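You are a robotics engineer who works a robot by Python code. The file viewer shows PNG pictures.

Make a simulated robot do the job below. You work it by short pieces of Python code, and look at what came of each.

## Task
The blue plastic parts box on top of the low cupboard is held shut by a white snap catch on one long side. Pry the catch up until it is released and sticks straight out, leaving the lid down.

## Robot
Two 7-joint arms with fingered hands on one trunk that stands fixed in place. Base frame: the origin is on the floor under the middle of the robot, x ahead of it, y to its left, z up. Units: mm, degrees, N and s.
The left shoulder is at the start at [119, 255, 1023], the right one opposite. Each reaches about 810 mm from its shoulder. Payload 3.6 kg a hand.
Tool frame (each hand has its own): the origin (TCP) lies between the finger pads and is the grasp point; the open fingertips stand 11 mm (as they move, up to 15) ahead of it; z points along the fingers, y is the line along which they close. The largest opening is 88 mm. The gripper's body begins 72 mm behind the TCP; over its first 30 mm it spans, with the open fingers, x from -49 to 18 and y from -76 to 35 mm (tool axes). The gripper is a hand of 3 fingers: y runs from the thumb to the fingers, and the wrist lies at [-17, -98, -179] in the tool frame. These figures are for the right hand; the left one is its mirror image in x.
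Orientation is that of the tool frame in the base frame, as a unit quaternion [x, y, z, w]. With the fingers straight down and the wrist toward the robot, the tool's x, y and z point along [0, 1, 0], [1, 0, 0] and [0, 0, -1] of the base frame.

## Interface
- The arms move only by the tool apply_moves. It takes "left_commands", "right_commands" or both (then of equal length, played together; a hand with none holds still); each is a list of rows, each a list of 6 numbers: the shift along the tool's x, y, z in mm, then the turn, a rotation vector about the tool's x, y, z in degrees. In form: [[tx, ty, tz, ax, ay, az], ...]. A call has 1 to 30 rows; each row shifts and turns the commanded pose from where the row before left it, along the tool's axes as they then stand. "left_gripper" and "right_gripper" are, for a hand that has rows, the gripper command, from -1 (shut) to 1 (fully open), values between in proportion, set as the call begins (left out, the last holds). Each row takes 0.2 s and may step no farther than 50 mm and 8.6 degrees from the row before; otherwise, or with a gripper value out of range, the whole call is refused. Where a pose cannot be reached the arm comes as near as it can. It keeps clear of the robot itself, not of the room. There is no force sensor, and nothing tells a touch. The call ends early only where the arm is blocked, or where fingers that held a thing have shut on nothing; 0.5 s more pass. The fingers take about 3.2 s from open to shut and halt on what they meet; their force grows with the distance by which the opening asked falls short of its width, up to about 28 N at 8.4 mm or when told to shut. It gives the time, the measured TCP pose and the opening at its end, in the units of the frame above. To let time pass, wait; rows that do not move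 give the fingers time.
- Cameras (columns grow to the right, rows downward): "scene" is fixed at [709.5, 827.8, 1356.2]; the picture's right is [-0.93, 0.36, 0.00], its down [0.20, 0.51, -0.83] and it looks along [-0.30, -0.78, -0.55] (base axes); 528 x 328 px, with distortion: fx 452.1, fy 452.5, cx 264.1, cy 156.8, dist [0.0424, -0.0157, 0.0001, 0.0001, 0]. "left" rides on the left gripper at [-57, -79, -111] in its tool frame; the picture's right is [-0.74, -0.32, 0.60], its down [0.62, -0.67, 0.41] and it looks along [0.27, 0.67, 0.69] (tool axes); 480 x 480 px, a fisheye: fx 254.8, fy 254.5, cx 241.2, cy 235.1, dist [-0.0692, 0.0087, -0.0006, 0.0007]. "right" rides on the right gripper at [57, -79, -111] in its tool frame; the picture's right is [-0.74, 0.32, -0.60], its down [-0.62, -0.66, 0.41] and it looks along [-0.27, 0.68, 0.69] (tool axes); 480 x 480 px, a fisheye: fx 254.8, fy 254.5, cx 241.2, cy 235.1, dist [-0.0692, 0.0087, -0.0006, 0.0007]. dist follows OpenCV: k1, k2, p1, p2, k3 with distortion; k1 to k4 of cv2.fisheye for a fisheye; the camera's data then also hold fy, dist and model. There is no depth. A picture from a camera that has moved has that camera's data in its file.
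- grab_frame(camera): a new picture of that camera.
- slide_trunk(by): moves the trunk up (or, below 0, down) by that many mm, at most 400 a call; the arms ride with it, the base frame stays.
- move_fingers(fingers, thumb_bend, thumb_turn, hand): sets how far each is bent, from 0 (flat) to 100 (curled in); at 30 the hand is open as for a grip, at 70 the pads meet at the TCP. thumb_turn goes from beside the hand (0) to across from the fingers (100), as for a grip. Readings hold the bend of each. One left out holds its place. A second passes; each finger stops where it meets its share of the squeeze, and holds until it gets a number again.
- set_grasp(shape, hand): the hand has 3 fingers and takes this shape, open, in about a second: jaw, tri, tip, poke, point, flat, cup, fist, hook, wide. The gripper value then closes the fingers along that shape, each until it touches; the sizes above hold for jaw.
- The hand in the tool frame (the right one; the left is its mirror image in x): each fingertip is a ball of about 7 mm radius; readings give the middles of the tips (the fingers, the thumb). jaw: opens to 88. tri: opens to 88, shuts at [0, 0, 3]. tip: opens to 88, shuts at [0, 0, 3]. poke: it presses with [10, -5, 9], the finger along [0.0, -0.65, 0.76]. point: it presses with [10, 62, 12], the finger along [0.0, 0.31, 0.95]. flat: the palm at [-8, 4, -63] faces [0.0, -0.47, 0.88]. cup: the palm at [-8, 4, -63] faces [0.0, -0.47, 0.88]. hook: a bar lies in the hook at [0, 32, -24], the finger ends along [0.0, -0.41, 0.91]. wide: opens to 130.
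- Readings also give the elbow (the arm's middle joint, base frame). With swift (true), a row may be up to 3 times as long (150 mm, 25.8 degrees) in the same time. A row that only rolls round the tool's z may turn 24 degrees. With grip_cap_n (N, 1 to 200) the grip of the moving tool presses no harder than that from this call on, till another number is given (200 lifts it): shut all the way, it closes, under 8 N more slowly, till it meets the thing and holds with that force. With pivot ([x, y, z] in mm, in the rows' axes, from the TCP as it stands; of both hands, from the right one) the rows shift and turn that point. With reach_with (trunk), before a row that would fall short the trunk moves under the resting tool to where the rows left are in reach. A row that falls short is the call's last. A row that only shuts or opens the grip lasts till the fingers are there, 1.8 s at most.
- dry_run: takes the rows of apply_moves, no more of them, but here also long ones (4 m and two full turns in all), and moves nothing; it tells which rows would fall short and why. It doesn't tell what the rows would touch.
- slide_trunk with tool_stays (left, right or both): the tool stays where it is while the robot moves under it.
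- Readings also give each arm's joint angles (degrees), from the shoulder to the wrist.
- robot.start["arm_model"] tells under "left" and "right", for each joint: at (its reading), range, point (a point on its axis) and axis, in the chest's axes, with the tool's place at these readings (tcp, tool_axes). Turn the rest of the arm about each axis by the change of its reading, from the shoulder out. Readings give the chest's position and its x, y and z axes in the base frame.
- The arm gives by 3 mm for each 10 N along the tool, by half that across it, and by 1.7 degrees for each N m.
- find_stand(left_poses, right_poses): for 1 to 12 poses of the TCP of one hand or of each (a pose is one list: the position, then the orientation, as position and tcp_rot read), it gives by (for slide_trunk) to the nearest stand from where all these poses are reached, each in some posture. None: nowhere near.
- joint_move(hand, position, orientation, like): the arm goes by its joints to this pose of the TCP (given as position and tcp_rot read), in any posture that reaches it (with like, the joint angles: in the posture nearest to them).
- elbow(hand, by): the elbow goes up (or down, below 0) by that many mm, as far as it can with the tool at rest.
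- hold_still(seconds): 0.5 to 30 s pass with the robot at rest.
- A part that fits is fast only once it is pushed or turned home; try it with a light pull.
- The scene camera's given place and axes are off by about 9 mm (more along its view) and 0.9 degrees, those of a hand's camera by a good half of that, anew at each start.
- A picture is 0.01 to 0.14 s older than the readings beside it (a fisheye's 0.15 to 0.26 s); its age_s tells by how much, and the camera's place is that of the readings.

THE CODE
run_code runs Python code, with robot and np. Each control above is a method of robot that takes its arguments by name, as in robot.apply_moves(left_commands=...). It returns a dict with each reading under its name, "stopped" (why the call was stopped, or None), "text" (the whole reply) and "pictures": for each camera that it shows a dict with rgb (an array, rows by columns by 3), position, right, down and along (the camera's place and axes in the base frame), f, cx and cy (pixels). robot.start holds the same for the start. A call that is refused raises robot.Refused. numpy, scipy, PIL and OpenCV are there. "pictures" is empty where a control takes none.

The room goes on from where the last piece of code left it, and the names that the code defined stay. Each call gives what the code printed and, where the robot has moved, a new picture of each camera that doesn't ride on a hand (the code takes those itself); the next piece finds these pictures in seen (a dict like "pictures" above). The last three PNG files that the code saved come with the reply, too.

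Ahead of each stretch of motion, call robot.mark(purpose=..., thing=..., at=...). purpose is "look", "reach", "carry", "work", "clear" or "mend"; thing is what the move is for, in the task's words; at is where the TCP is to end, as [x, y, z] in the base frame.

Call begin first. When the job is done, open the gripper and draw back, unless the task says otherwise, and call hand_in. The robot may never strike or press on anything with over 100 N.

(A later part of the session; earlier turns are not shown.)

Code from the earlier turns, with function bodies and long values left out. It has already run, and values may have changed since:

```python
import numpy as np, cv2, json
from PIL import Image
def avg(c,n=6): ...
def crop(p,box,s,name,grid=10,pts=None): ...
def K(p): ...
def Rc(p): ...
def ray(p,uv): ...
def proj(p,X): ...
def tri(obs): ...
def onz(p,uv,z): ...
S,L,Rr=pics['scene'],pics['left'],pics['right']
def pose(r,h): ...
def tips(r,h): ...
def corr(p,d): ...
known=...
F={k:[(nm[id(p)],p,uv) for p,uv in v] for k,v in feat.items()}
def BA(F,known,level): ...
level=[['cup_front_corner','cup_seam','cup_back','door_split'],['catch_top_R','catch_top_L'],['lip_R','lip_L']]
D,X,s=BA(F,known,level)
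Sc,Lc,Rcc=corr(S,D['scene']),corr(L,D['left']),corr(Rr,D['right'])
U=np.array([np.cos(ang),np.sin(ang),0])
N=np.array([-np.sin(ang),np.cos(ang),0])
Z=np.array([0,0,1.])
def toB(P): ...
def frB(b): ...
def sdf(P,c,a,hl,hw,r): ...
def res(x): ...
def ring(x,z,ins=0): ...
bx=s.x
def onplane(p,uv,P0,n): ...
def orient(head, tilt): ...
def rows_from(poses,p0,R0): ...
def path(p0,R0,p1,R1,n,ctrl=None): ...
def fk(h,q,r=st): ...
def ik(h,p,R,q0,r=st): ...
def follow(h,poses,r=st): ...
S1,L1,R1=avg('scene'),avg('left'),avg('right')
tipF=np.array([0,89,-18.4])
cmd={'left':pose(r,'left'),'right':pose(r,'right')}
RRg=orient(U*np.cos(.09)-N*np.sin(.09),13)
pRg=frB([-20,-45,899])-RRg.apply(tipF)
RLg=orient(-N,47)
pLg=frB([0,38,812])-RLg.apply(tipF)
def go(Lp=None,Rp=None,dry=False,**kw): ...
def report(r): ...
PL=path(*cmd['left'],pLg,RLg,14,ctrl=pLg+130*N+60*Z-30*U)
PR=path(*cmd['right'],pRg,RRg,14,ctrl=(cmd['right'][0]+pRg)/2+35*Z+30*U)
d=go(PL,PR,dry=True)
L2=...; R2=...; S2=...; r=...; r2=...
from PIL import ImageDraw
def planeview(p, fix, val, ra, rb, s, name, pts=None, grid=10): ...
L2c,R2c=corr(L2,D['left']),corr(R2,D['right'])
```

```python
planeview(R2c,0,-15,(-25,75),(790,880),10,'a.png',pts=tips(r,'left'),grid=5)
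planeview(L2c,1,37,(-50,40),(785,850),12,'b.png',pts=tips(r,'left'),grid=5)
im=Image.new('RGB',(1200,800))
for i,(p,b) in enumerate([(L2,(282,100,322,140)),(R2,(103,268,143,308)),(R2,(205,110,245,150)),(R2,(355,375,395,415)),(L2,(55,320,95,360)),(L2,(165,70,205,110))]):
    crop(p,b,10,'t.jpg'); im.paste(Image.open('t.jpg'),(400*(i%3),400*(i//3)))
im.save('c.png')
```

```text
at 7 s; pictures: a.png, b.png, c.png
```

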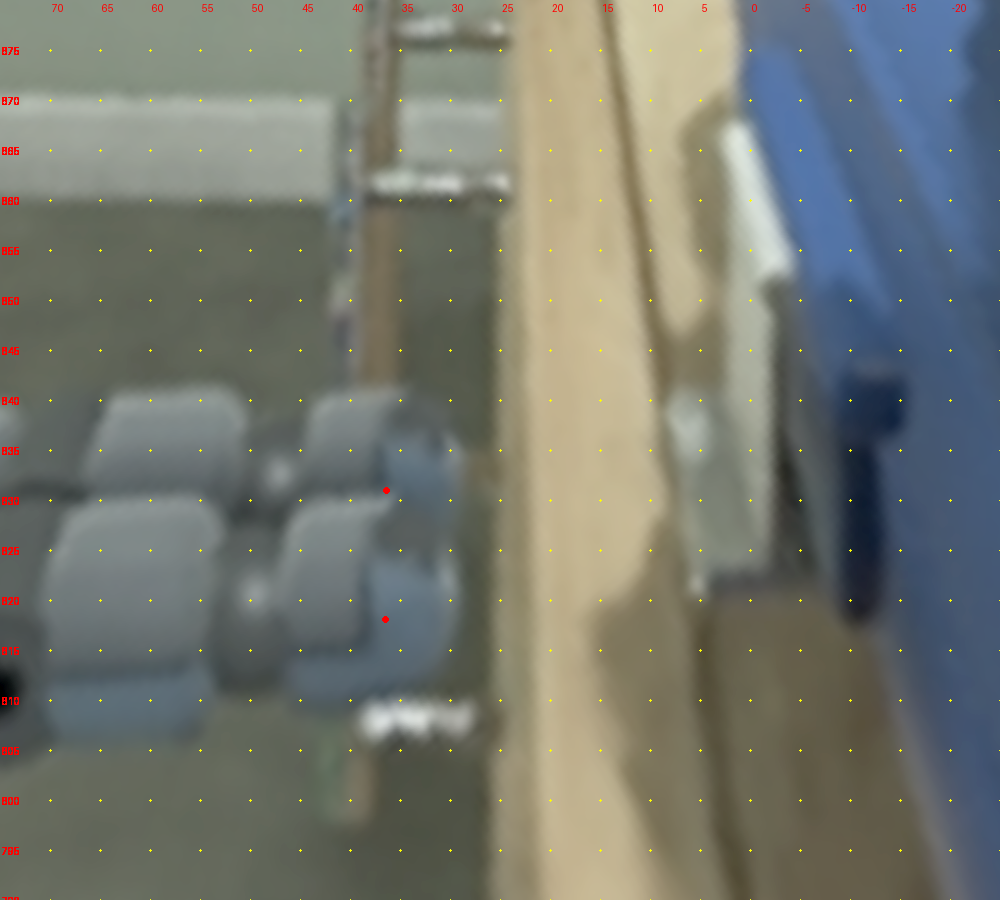

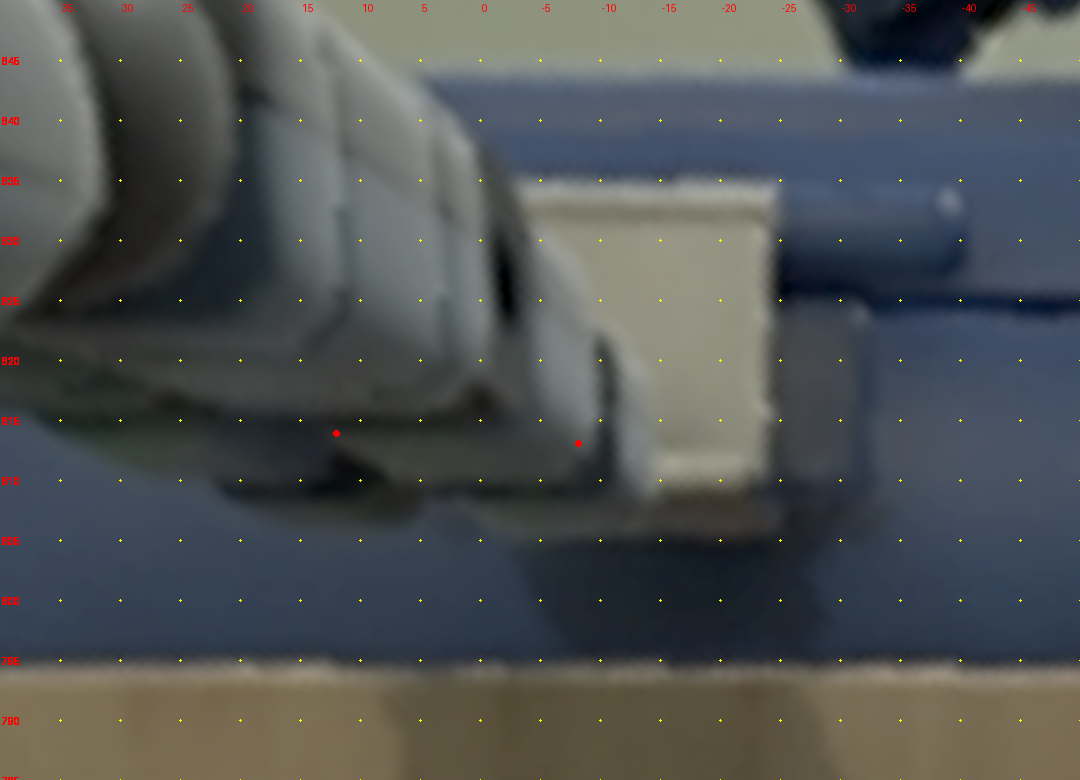

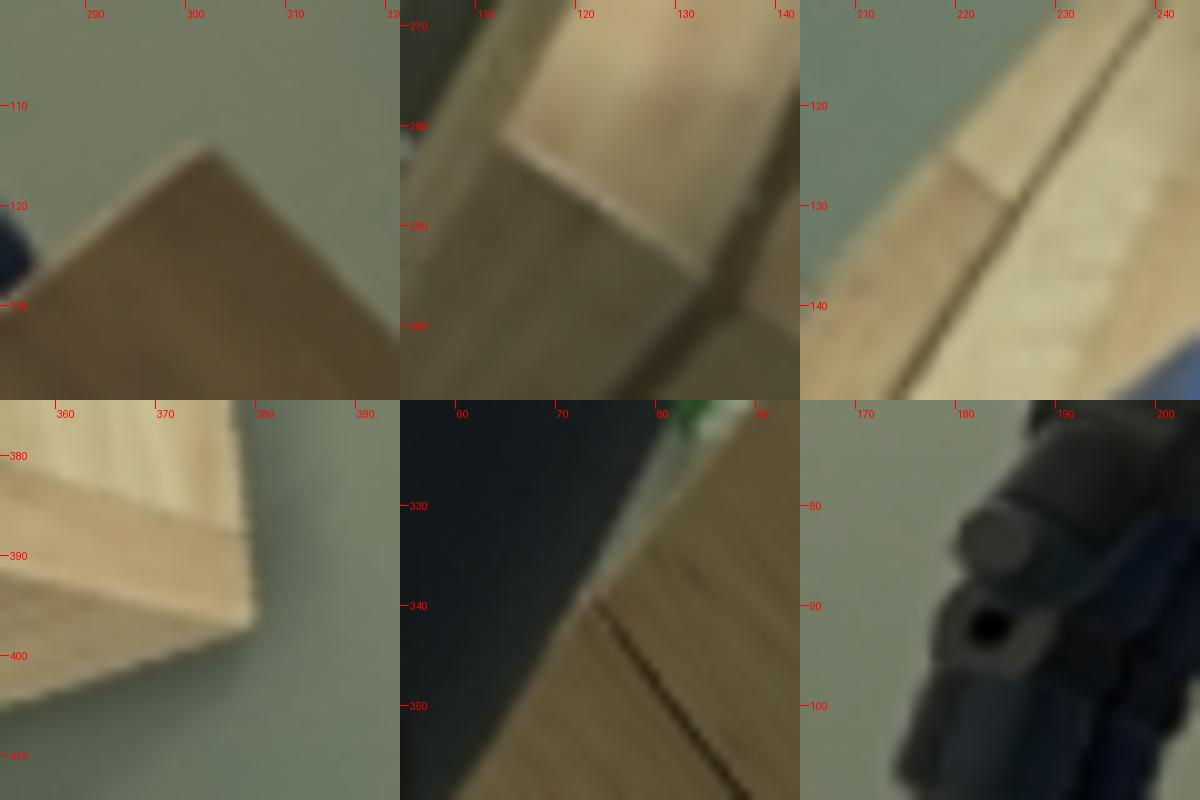

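```python
F['cup_front_corner']+=[('left',L2,(302.3,113.8)),('right',R2,(112.3,281.3))]
F['cup_seam']+=[('right',R2,(135.3,296.2))]
F['cup_back']+=[('right',R2,(380,397))]
F['door_split']+=[('right',R2,(225.8,130))]
F['door_split_front']=[('left',L2,(73.3,338.7)),('right',R2,(219.5,124.8)),('left',L,(199.5,172))]
F['catch_top_R']+=[('left',L2,(186.3,146.3)),('right',R2,(210.7,180.7))]
F['catch_top_L']+=[('right',R2,(217.7,165.3))]
F['lip_R']+=[('left',L2,(202.7,167.5)),('right',R2,(184.7,198.7))]
F['lip_L']+=[('right',R2,(193.3,182.8))]
tl2,tr2=tips(r2,'left'),tips(r2,'right')
known+=[('scene',S2,tl2[0],(170.5,275),1),('scene',S2,tl2[1],(163.3,284.3),1),('scene',S2,tr2[0],(130.5,216),1),('scene',S2,tr2[1],(121,211.7),1),('right',R2,tl2[0],(155.5,180.5),1.5)]
level[0].append('door_split_front')
D,X,s=BA(F,known,level)
for k in X: print(k,toB(X[k]))
Sc,Lc,Rcc=corr(S,D['scene']),corr(L,D['left']),corr(Rr,D['right']); L2c,R2c=corr(L2,D['left']),corr(R2,D['right'])
for z in [870,875,880]: print(z,toB(onz(Sc,(127,234.7),z))-toB(tr2[0]),toB(onz(Sc,(117.5,230.5),z))-toB(tr2[1]))
zt=X['cup_front_corner'][2]
print('catch top L shadow',toB(onz(R2c,(214,162.5),zt)), 'lip L shadow',toB(onz(R2c,(198,180),zt)))
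for uv in [(33,286),(22,297),(12.5,311),(15,320),(24,326)]: print(uv,toB(onz(Sc,uv,zt)))
planeview(L2c,1,0,(-130,40),(790,910),7,'c.png',pts=np.r_[tips(r,'left'),tips(r,'right')])
planeview(R2c,0,-100,(-170,30),(790,910),6,'b.png')
crop(R2,(165,130,365,360),5,'a.png',pts=proj(R2c,np.r_[ring(bx,868),ring(bx,873,5)]))
```

```text
cost 40.285507857587994 88
{'scene': array([  1.1 ,  -0.25, -11.59,  -0.04,  -0.01,   0.97]), 'left': array([ 6.16, -4.92,  6.75,  0.03,  0.  ,  0.33]), 'right': array([2.94, 3.27, 6.13, 0.77, 0.41, 0.04])}
cup_front_corner [611.09 242.53 797.78] [0.58 0.64 0.63]
cup_seam [623.65 228.83 798.63] [0.69 0.66 0.75]
cup_back [903.6  -52.69 798.66] [1.81 1.77 0.82]
catch_top_R [691.03 291.87 852.27] [0.66 0.64 0.64]
catch_top_L [713.27 314.44 852.37] [0.81 0.81 0.71]
lip_R [686.74 296.69 822.61] [0.65 0.63 0.62]
lip_L [708.21 318.17 822.41] [0.8  0.8  0.72]
door_split [905.24 510.93 798.2 ] [2.28 1.9  0.82]
door_split_front [889.9  520.71 798.1 ] [2.26 1.67 0.72]
cup_front_corner [-108.21   19.32  797.78]
cup_seam [-108.85    0.75  798.63]
cup_back [-106.5  -396.27  798.66]
catch_top_R [-16.61  -1.52 852.27]
catch_top_L [ 15.07  -1.01 852.37]
lip_R [-16.29   4.93 822.61]
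lip_L [ 14.08   5.2  822.41]
door_split [289.72   4.58 798.2 ]
door_split_front [285.63  22.32 798.1 ]
870 [ 13.17  -1.36 -29.16] [ 14.32  -0.7  -28.82]
875 [ 17.09   2.79 -24.16] [ 18.26   3.66 -23.82]
880 [ 21.01   6.95 -19.16] [ 22.19   8.01 -18.82]
catch top L shadow [131.87  -7.86 797.78] lip L shadow [ 65.41  -1.03 797.78]
(33, 286) [  91.05 -152.11  797.78]
(22, 297) [ 113.23 -149.85  797.78]
(12.5, 311) [ 137.09 -141.26  797.78]
(15, 320) [ 146.51 -125.    797.78]
(24, 326) [ 148.25 -105.22  797.78]
at 7 s; pictures: c.png, b.png, a.png
```

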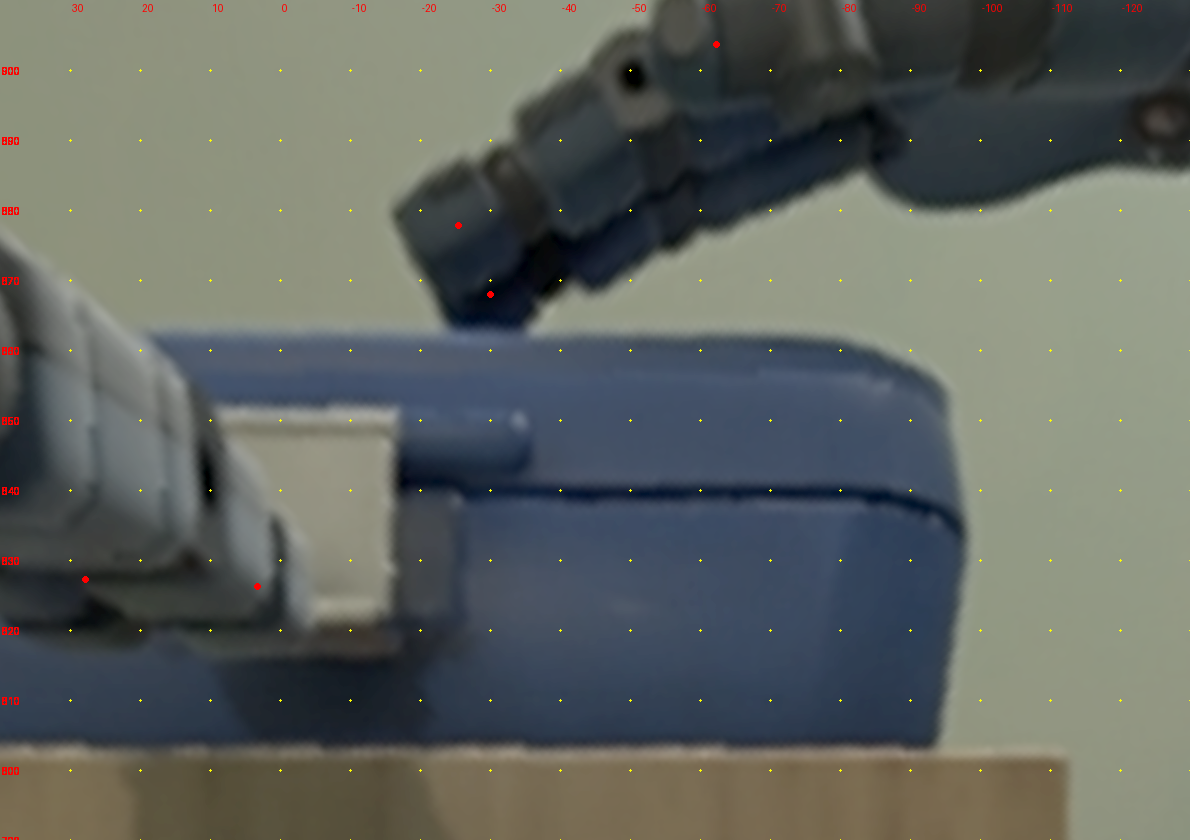

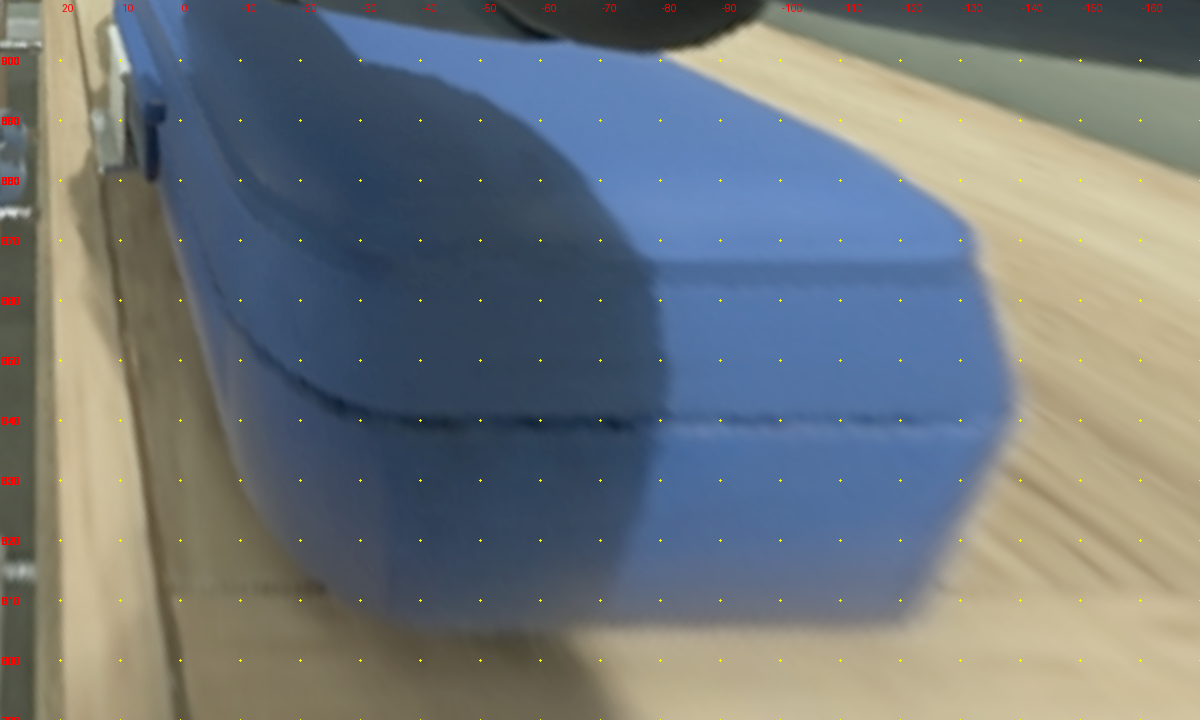

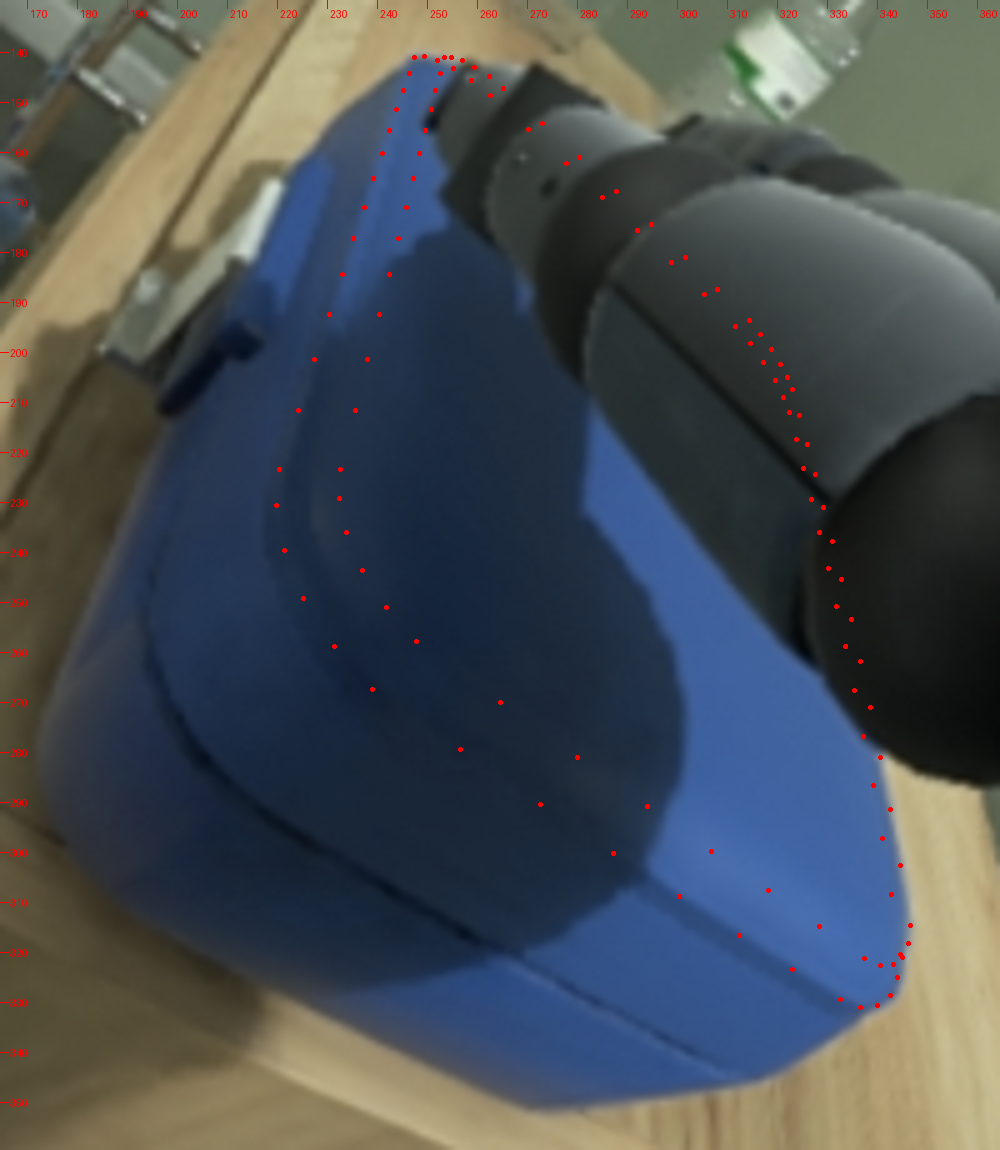

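```python
offL=np.array([1.6,-0.5,1.4])
def Lpose(n,z,tilt,u=-1):
    R=orient(-N,tilt); return frB(np.array([u,n,z])-offL)-R.apply(tipF),R
def Rpose(z,u=-20,n=-45): return frB([u,n,z])-RRg.apply(tipF),RRg
PL=[Lpose(33,811.5,45.5),Lpose(26,809.5,44),Lpose(18,808.8,43),Lpose(10,808.8,42.5),Lpose(4,808.8,42.5),Lpose(0.5,808.8,42.5)]
PR=[Rpose(z) for z in [894,888,882.5,879,876.5,874.5]]
robot.mark(purpose='reach',thing='white snap catch (left fingertips under its lip, right hand on the lid)',at=[float(v) for v in PL[-1][0]])
r=go(PL,PR); r3=r
def look(r):
    global Sn,Ln,Rn
    Sn,Ln,Rn=corr(avg('scene'),D['scene']),corr(avg('left'),D['left']),corr(avg('right'),D['right'])
    crop(Sn,(10,165,230,328),5,'a.png')
    planeview(Ln,1,0,(-120,40),(790,910),6,'b.png',pts=np.r_[tips(r,'left'),tips(r,'right')])
    planeview(Rn,0,-16,(-25,75),(790,890),9,'c.png',pts=tips(r,'left'),grid=5)
look(r); print(r['left_fingertips'],r['right_fingertips'])
```

```text
stopped None
left tipsB [[-12.8, -0.3, 807.0], [6.9, 0.8, 807.5], [-2.7, 90.7, 697.7]] cmd tip [ -2.6   1.  807.4] rigid tip [ -2.97   0.33 807.55] dp [ 0.62 -0.62 -0.01] dR [-0.17  0.21  0.2 ] bend [0.0, 31.0, 99.0]
right tipsB [[-19.5, -36.4, 880.6], [-20.8, -55.4, 879.4], [-63.2, -8.2, 888.8]] cmd tip [-20.  -45.  874.5] rigid tip [-20.81 -45.43 878.76] dp [ 0.28 -0.73  3.15] dR [-0.78  0.19 -0.19] bend [0.0, 70.0, 0.0]
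[[-9.8, 89.1, -17.6], [9.9, 88.6, -18.7], [-0.3, -51.9, 1.1]] [[9.1, 89.9, -20.0], [-9.9, 90.0, -18.8], [33.5, 47.2, -38.9]]
at 9 s; pictures: scene, a.png, b.png, c.png
```

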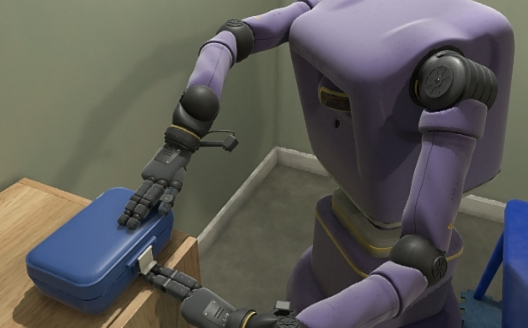

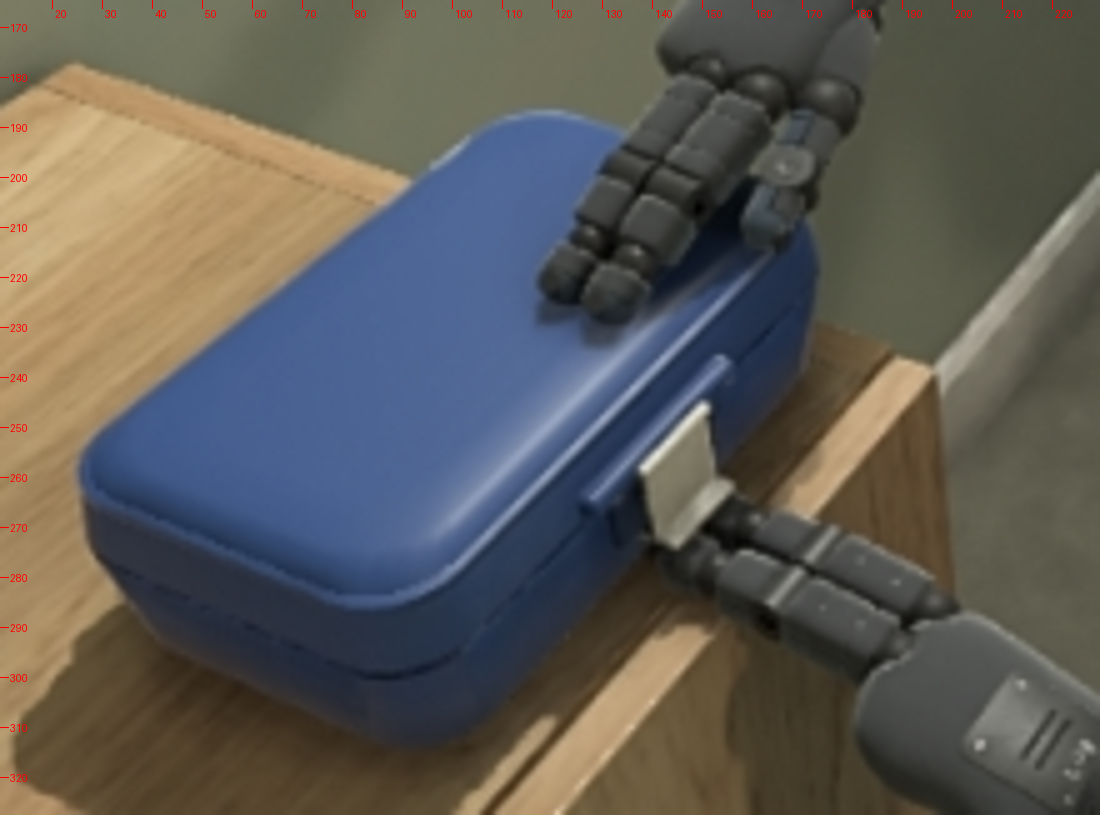

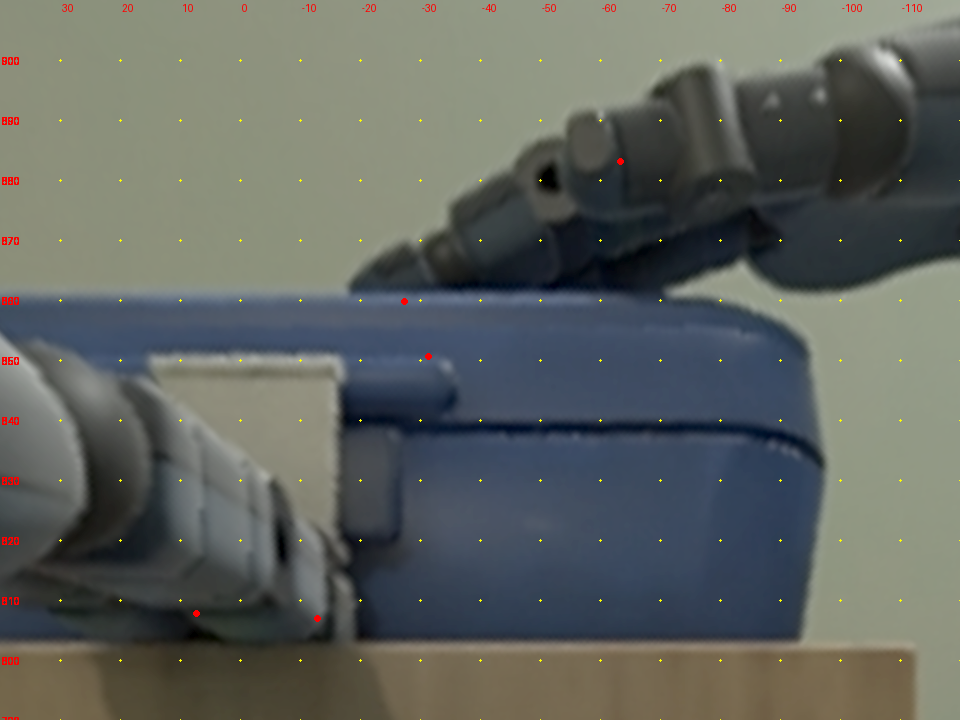

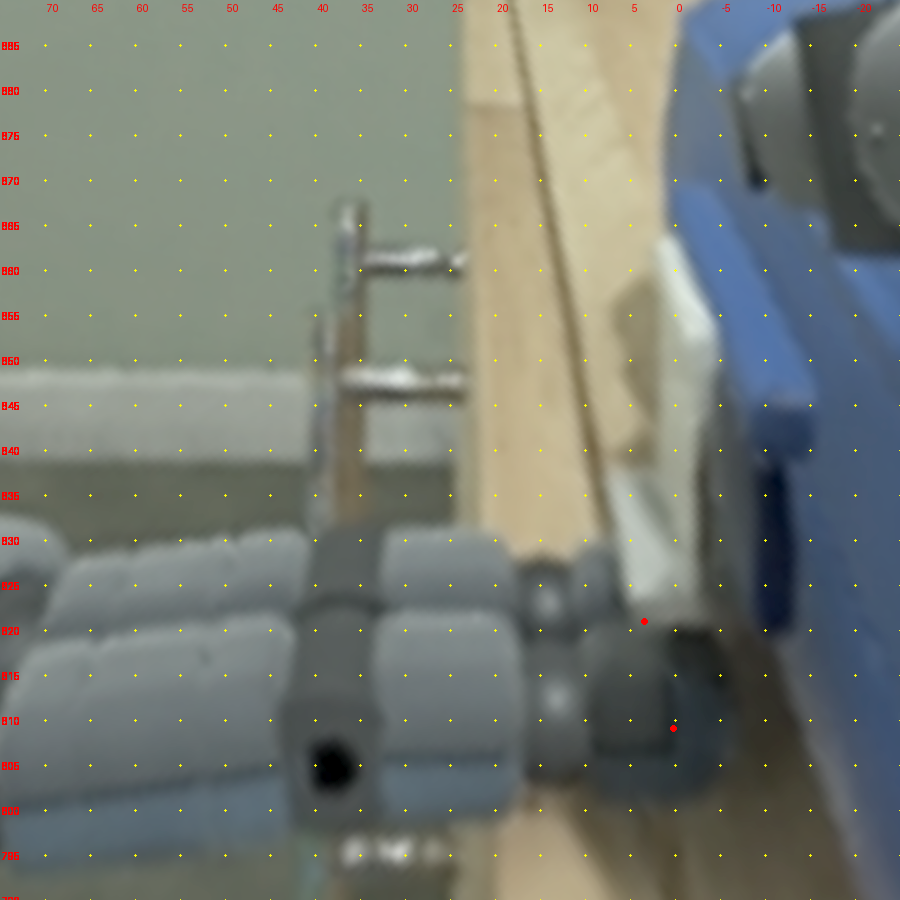

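```python
offL=np.zeros(3)
PL=[Lpose(1.2,810.5,43.5,-1.3),Lpose(2.2,813.8,44.5),Lpose(4.2,816,45.5),Lpose(7,817.3,46.5),Lpose(10,818.2,47.5),Lpose(13,819.2,48.5)]
robot.mark(purpose='work',thing='white snap catch (pry it up)',at=[float(v) for v in PL[-1][0]])
r=go(PL); r4=r
look(r); print(r['left_fingertips'],r['right_fingertips'])
```

```text
stopped None
left tipsB [[-10.6, 12.8, 819.1], [9.5, 12.8, 819.1], [-0.1, 91.6, 698.2]] cmd tip [ -1.   13.  819.2] rigid tip [ -0.17  12.34 816.36] dp [ 0.99  0.5  -2.65] dR [0.23 0.1  0.13] bend [0.0, 31.0, 99.0]
right tipsB [[-19.0, -37.0, 882.6], [-20.7, -56.7, 882.3], [-61.5, -9.6, 891.2]] cmd tip [-20.  -45.  874.5] rigid tip [-19.26 -47.16 881.72] dp [ 2.58 -0.13  5.15] dR [-1.44  0.08  0.21] bend [0.0, 70.0, 0.0]
[[-10.4, 90.8, -20.6], [9.7, 90.7, -20.5], [-0.3, -51.9, 1.1]] [[10.1, 88.6, -19.4], [-9.6, 88.6, -19.1], [33.5, 47.2, -38.9]]
at 11 s; pictures: scene, a.png, b.png, c.png
```

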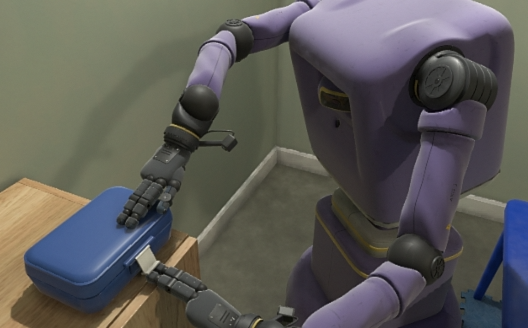

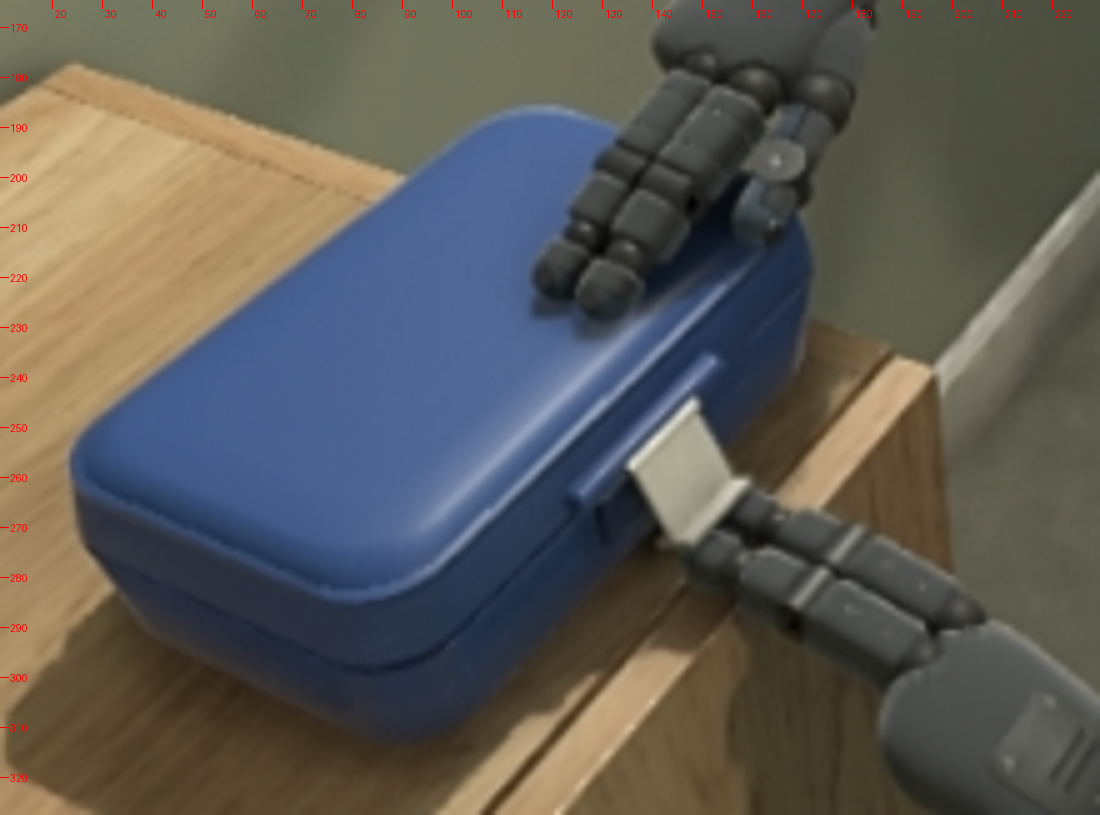

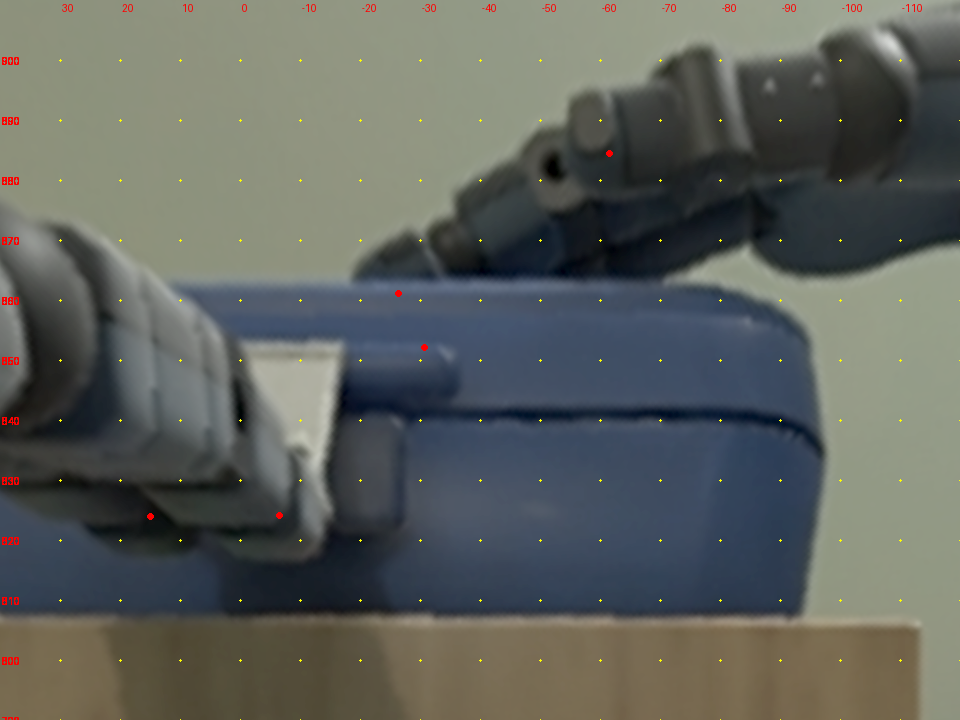

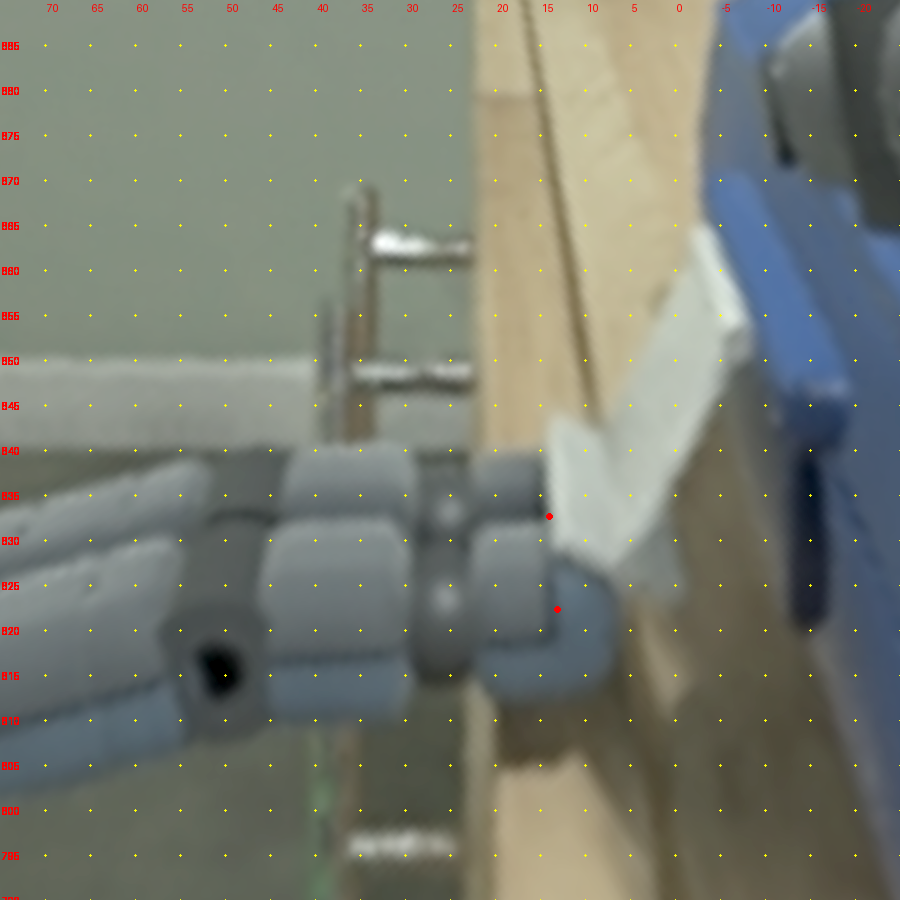

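```python
H=np.array([-5.8,849.5])
def arc(phi,rad,tilt): 
    a=np.radians(phi); return Lpose(H[0]+rad*np.sin(a),H[1]-rad*np.cos(a),tilt)
PL=[arc(36,35.9,49.3),arc(41,36,50.2),arc(46.5,36,51),arc(52,35.8,52),arc(57,35.6,53),arc(61,35.4,53.5)]
robot.mark(purpose='work',thing='white snap catch (swing it up)',at=[float(v) for v in PL[-1][0]])
r=go(PL); r5=r
look(r); print(r['left_fingertips'],r['right_fingertips'])
```

```text
stopped None
left tipsB [[-11.0, 22.7, 827.1], [9.2, 22.5, 827.0], [-0.3, 92.2, 707.1]] cmd tip [ -1.    25.16 832.34] rigid tip [ -1.15  24.1  831.99] dp [ 1.18 -0.35 -0.35] dR [-0.01  0.29  0.42] bend [3.0, 31.0, 99.0]
right tipsB [[-18.7, -40.0, 880.0], [-21.4, -59.2, 878.7], [-62.2, -11.7, 889.1]] cmd tip [-20.  -45.  874.5] rigid tip [-20.22 -49.47 879.28] dp [ 2.98 -2.13  3.15] dR [-1.14  0.14  0.58] bend [0.0, 70.0, 0.0]
[[-9.9, 86.0, -14.4], [10.3, 85.8, -14.1], [-0.3, -51.9, 1.1]] [[9.6, 89.7, -18.9], [-9.8, 88.7, -17.9], [33.5, 47.2, -38.9]]
at 12 s; pictures: scene, a.png, b.png, c.png
```

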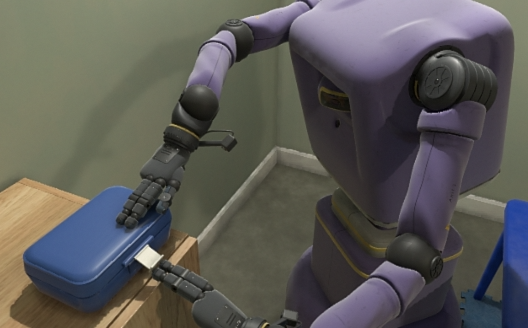

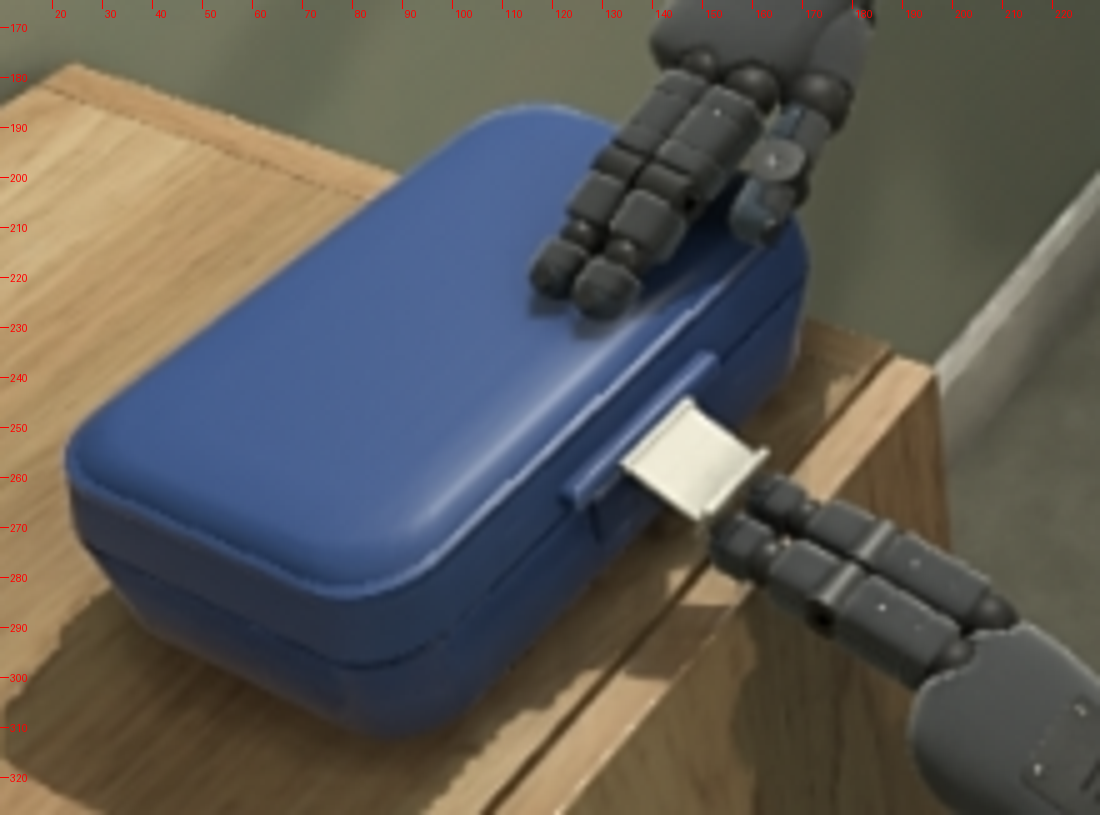

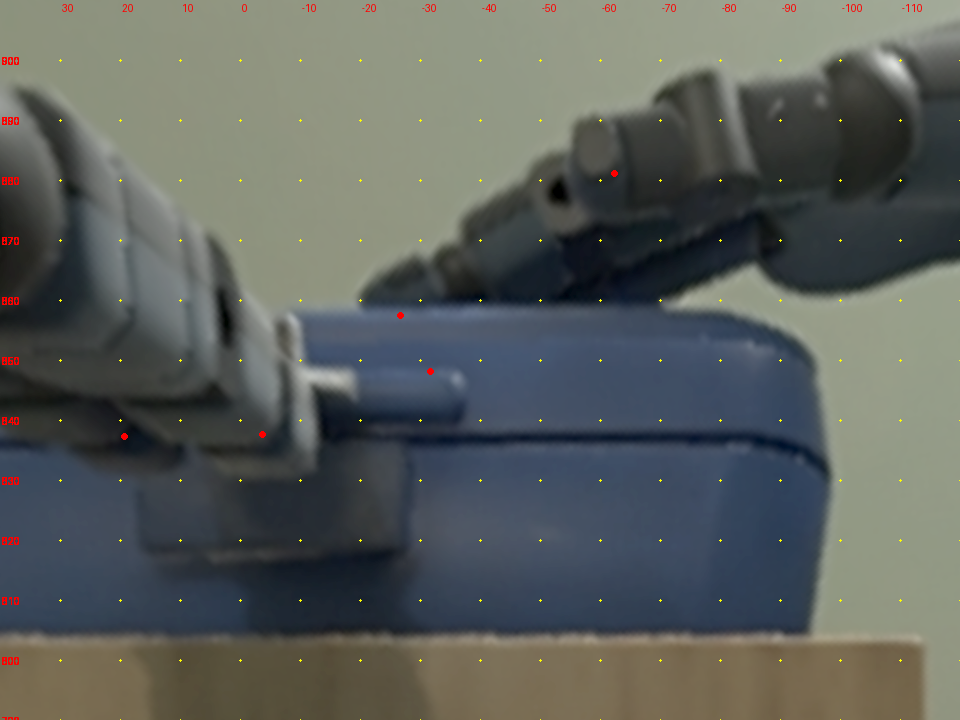

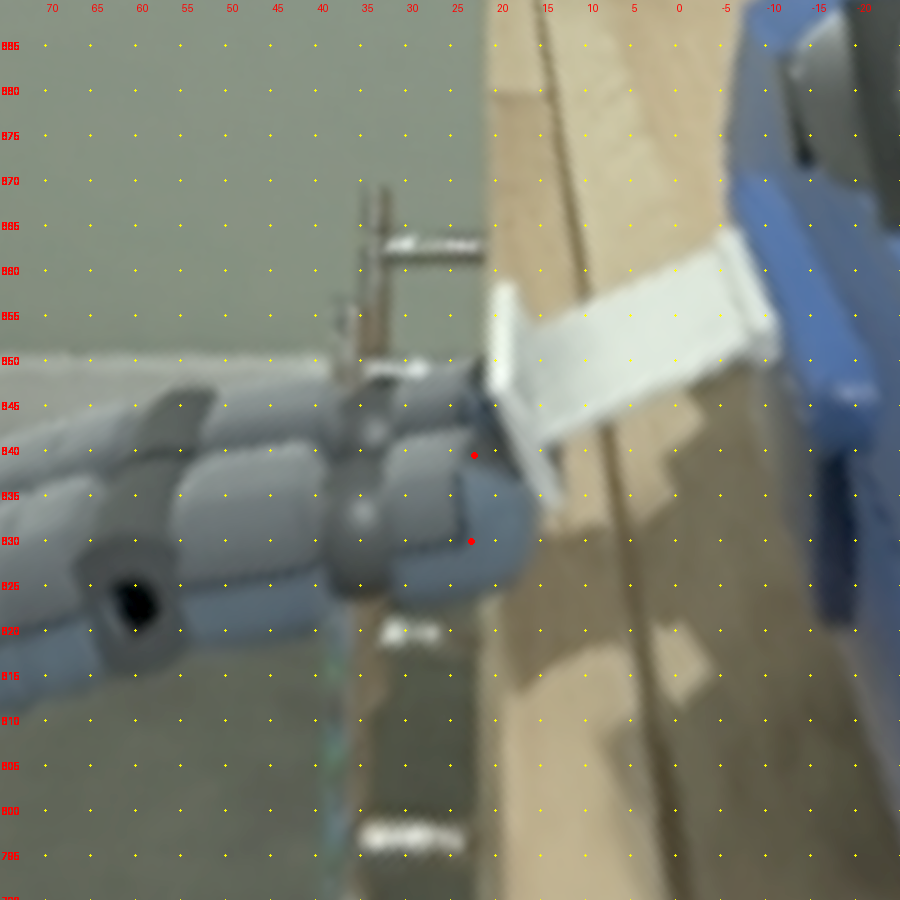

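```python
PL=[Lpose(25.9,835,53.8),Lpose(26,838,54),Lpose(25.5,840.5,54),Lpose(25,842,54)]
robot.mark(purpose='work',thing='white snap catch (lift it until it sticks straight out)',at=[float(v) for v in PL[-1][0]])
r=go(PL); r6=r
look(r); print(r['left_fingertips'],r['right_fingertips'])
```

```text
stopped None
left tipsB [[-11.3, 25.0, 841.9], [9.6, 25.8, 841.4], [-0.5, 91.7, 716.8]] cmd tip [ -1.  25. 842.] rigid tip [ -1.01  25.82 842.87] dp [0.36 0.38 0.52] dR [-0.55  0.2   0.3 ] bend [2.0, 31.0, 99.0]
right tipsB [[-18.8, -40.1, 880.4], [-21.4, -59.4, 879.1], [-62.3, -11.8, 889.5]] cmd tip [-20.  -45.  874.5] rigid tip [-20.29 -49.63 879.72] dp [ 3.08 -2.23  3.45] dR [-1.24  0.19  0.58] bend [0.0, 70.0, 0.0]
[[-10.3, 88.8, -17.2], [10.6, 87.8, -17.5], [-0.3, -51.9, 1.1]] [[9.6, 89.7, -18.9], [-9.8, 88.7, -17.9], [33.5, 47.2, -38.9]]
at 15 s; pictures: scene, a.png, b.png, c.png
```

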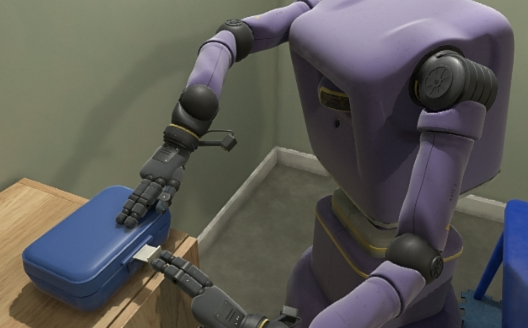

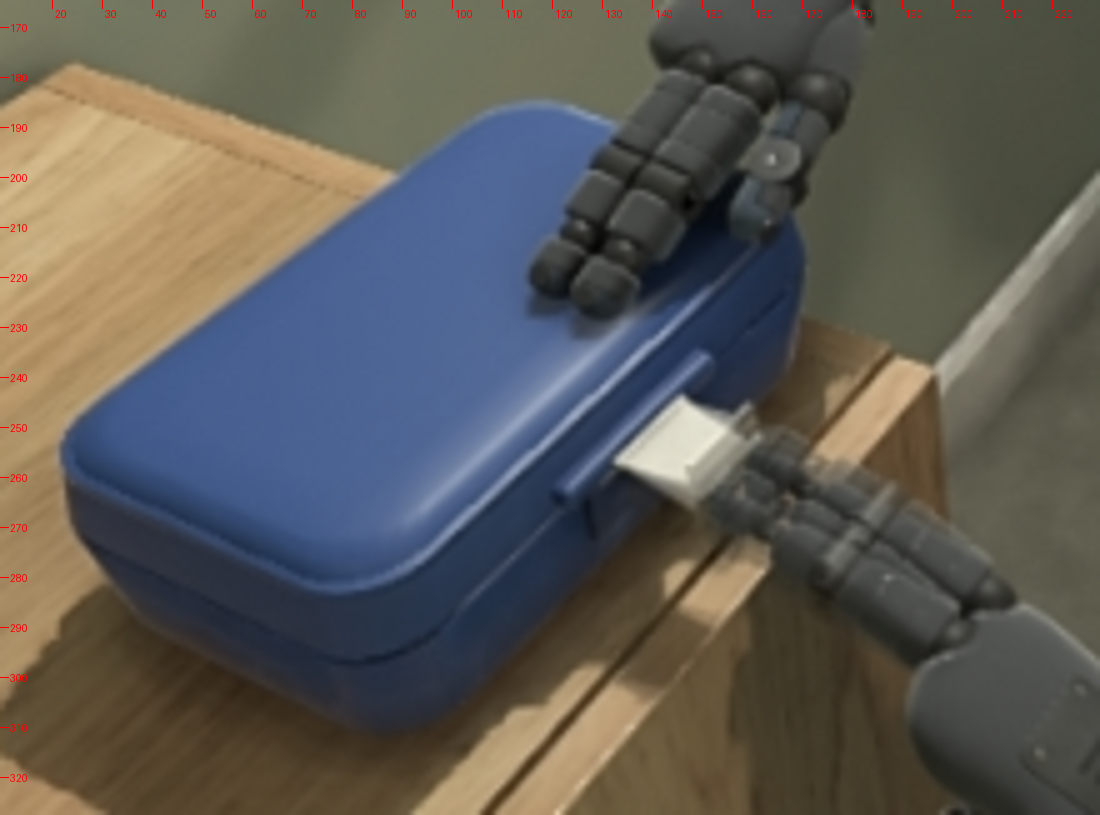

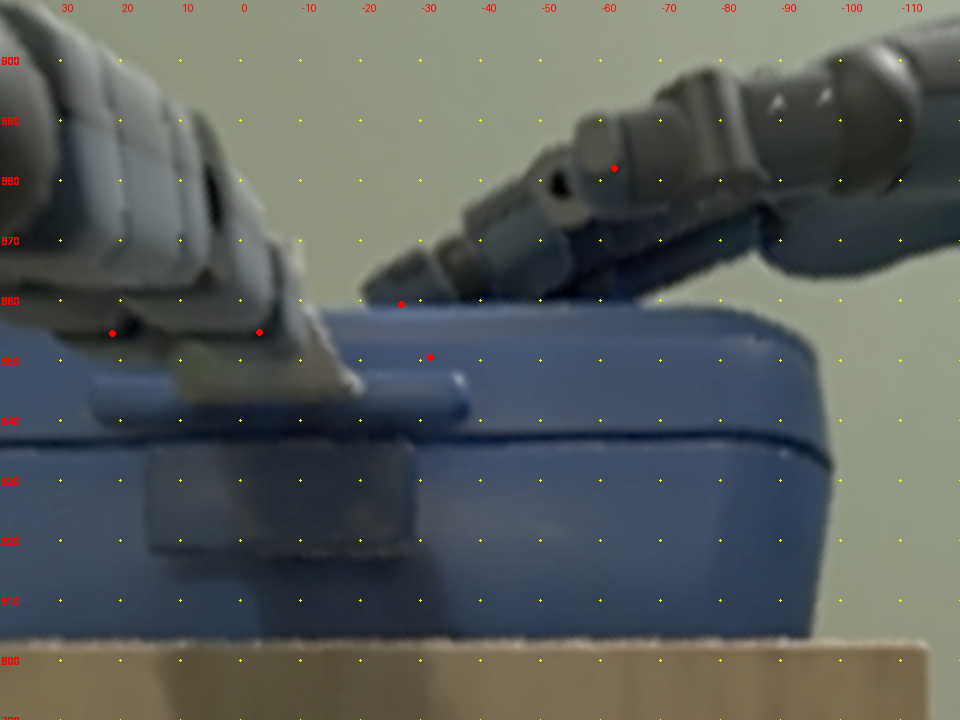

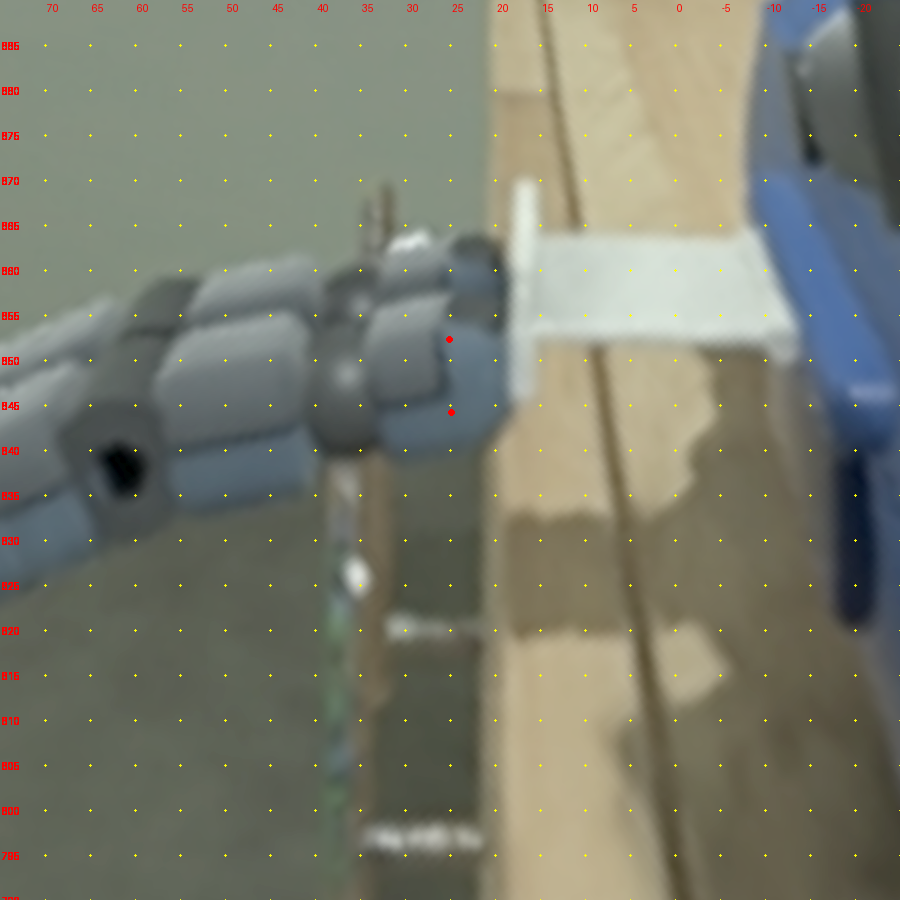

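```python
im=Image.new('RGB',(1200,800))
for i in range(6):
    p=robot.grab_frame(camera='scene')['pictures']['scene']
    crop(p,(115,220,195,300),5,'t.jpg'); im.paste(Image.open('t.jpg'),(400*(i%3),400*(i//3)))
im.save('a.png')
im=Image.new('RGB',(1200,800))
for i in range(6):
    p=corr(robot.grab_frame(camera='right')['pictures']['right'],D['right'])
    planeview(p,0,-16,(-25,55),(805,885),5,'t.jpg'); im.paste(Image.open('t.jpg'),(400*(i%3),400*(i//3)))
im.save('b.png')
```

```text
at 15 s; pictures: a.png, b.png
```

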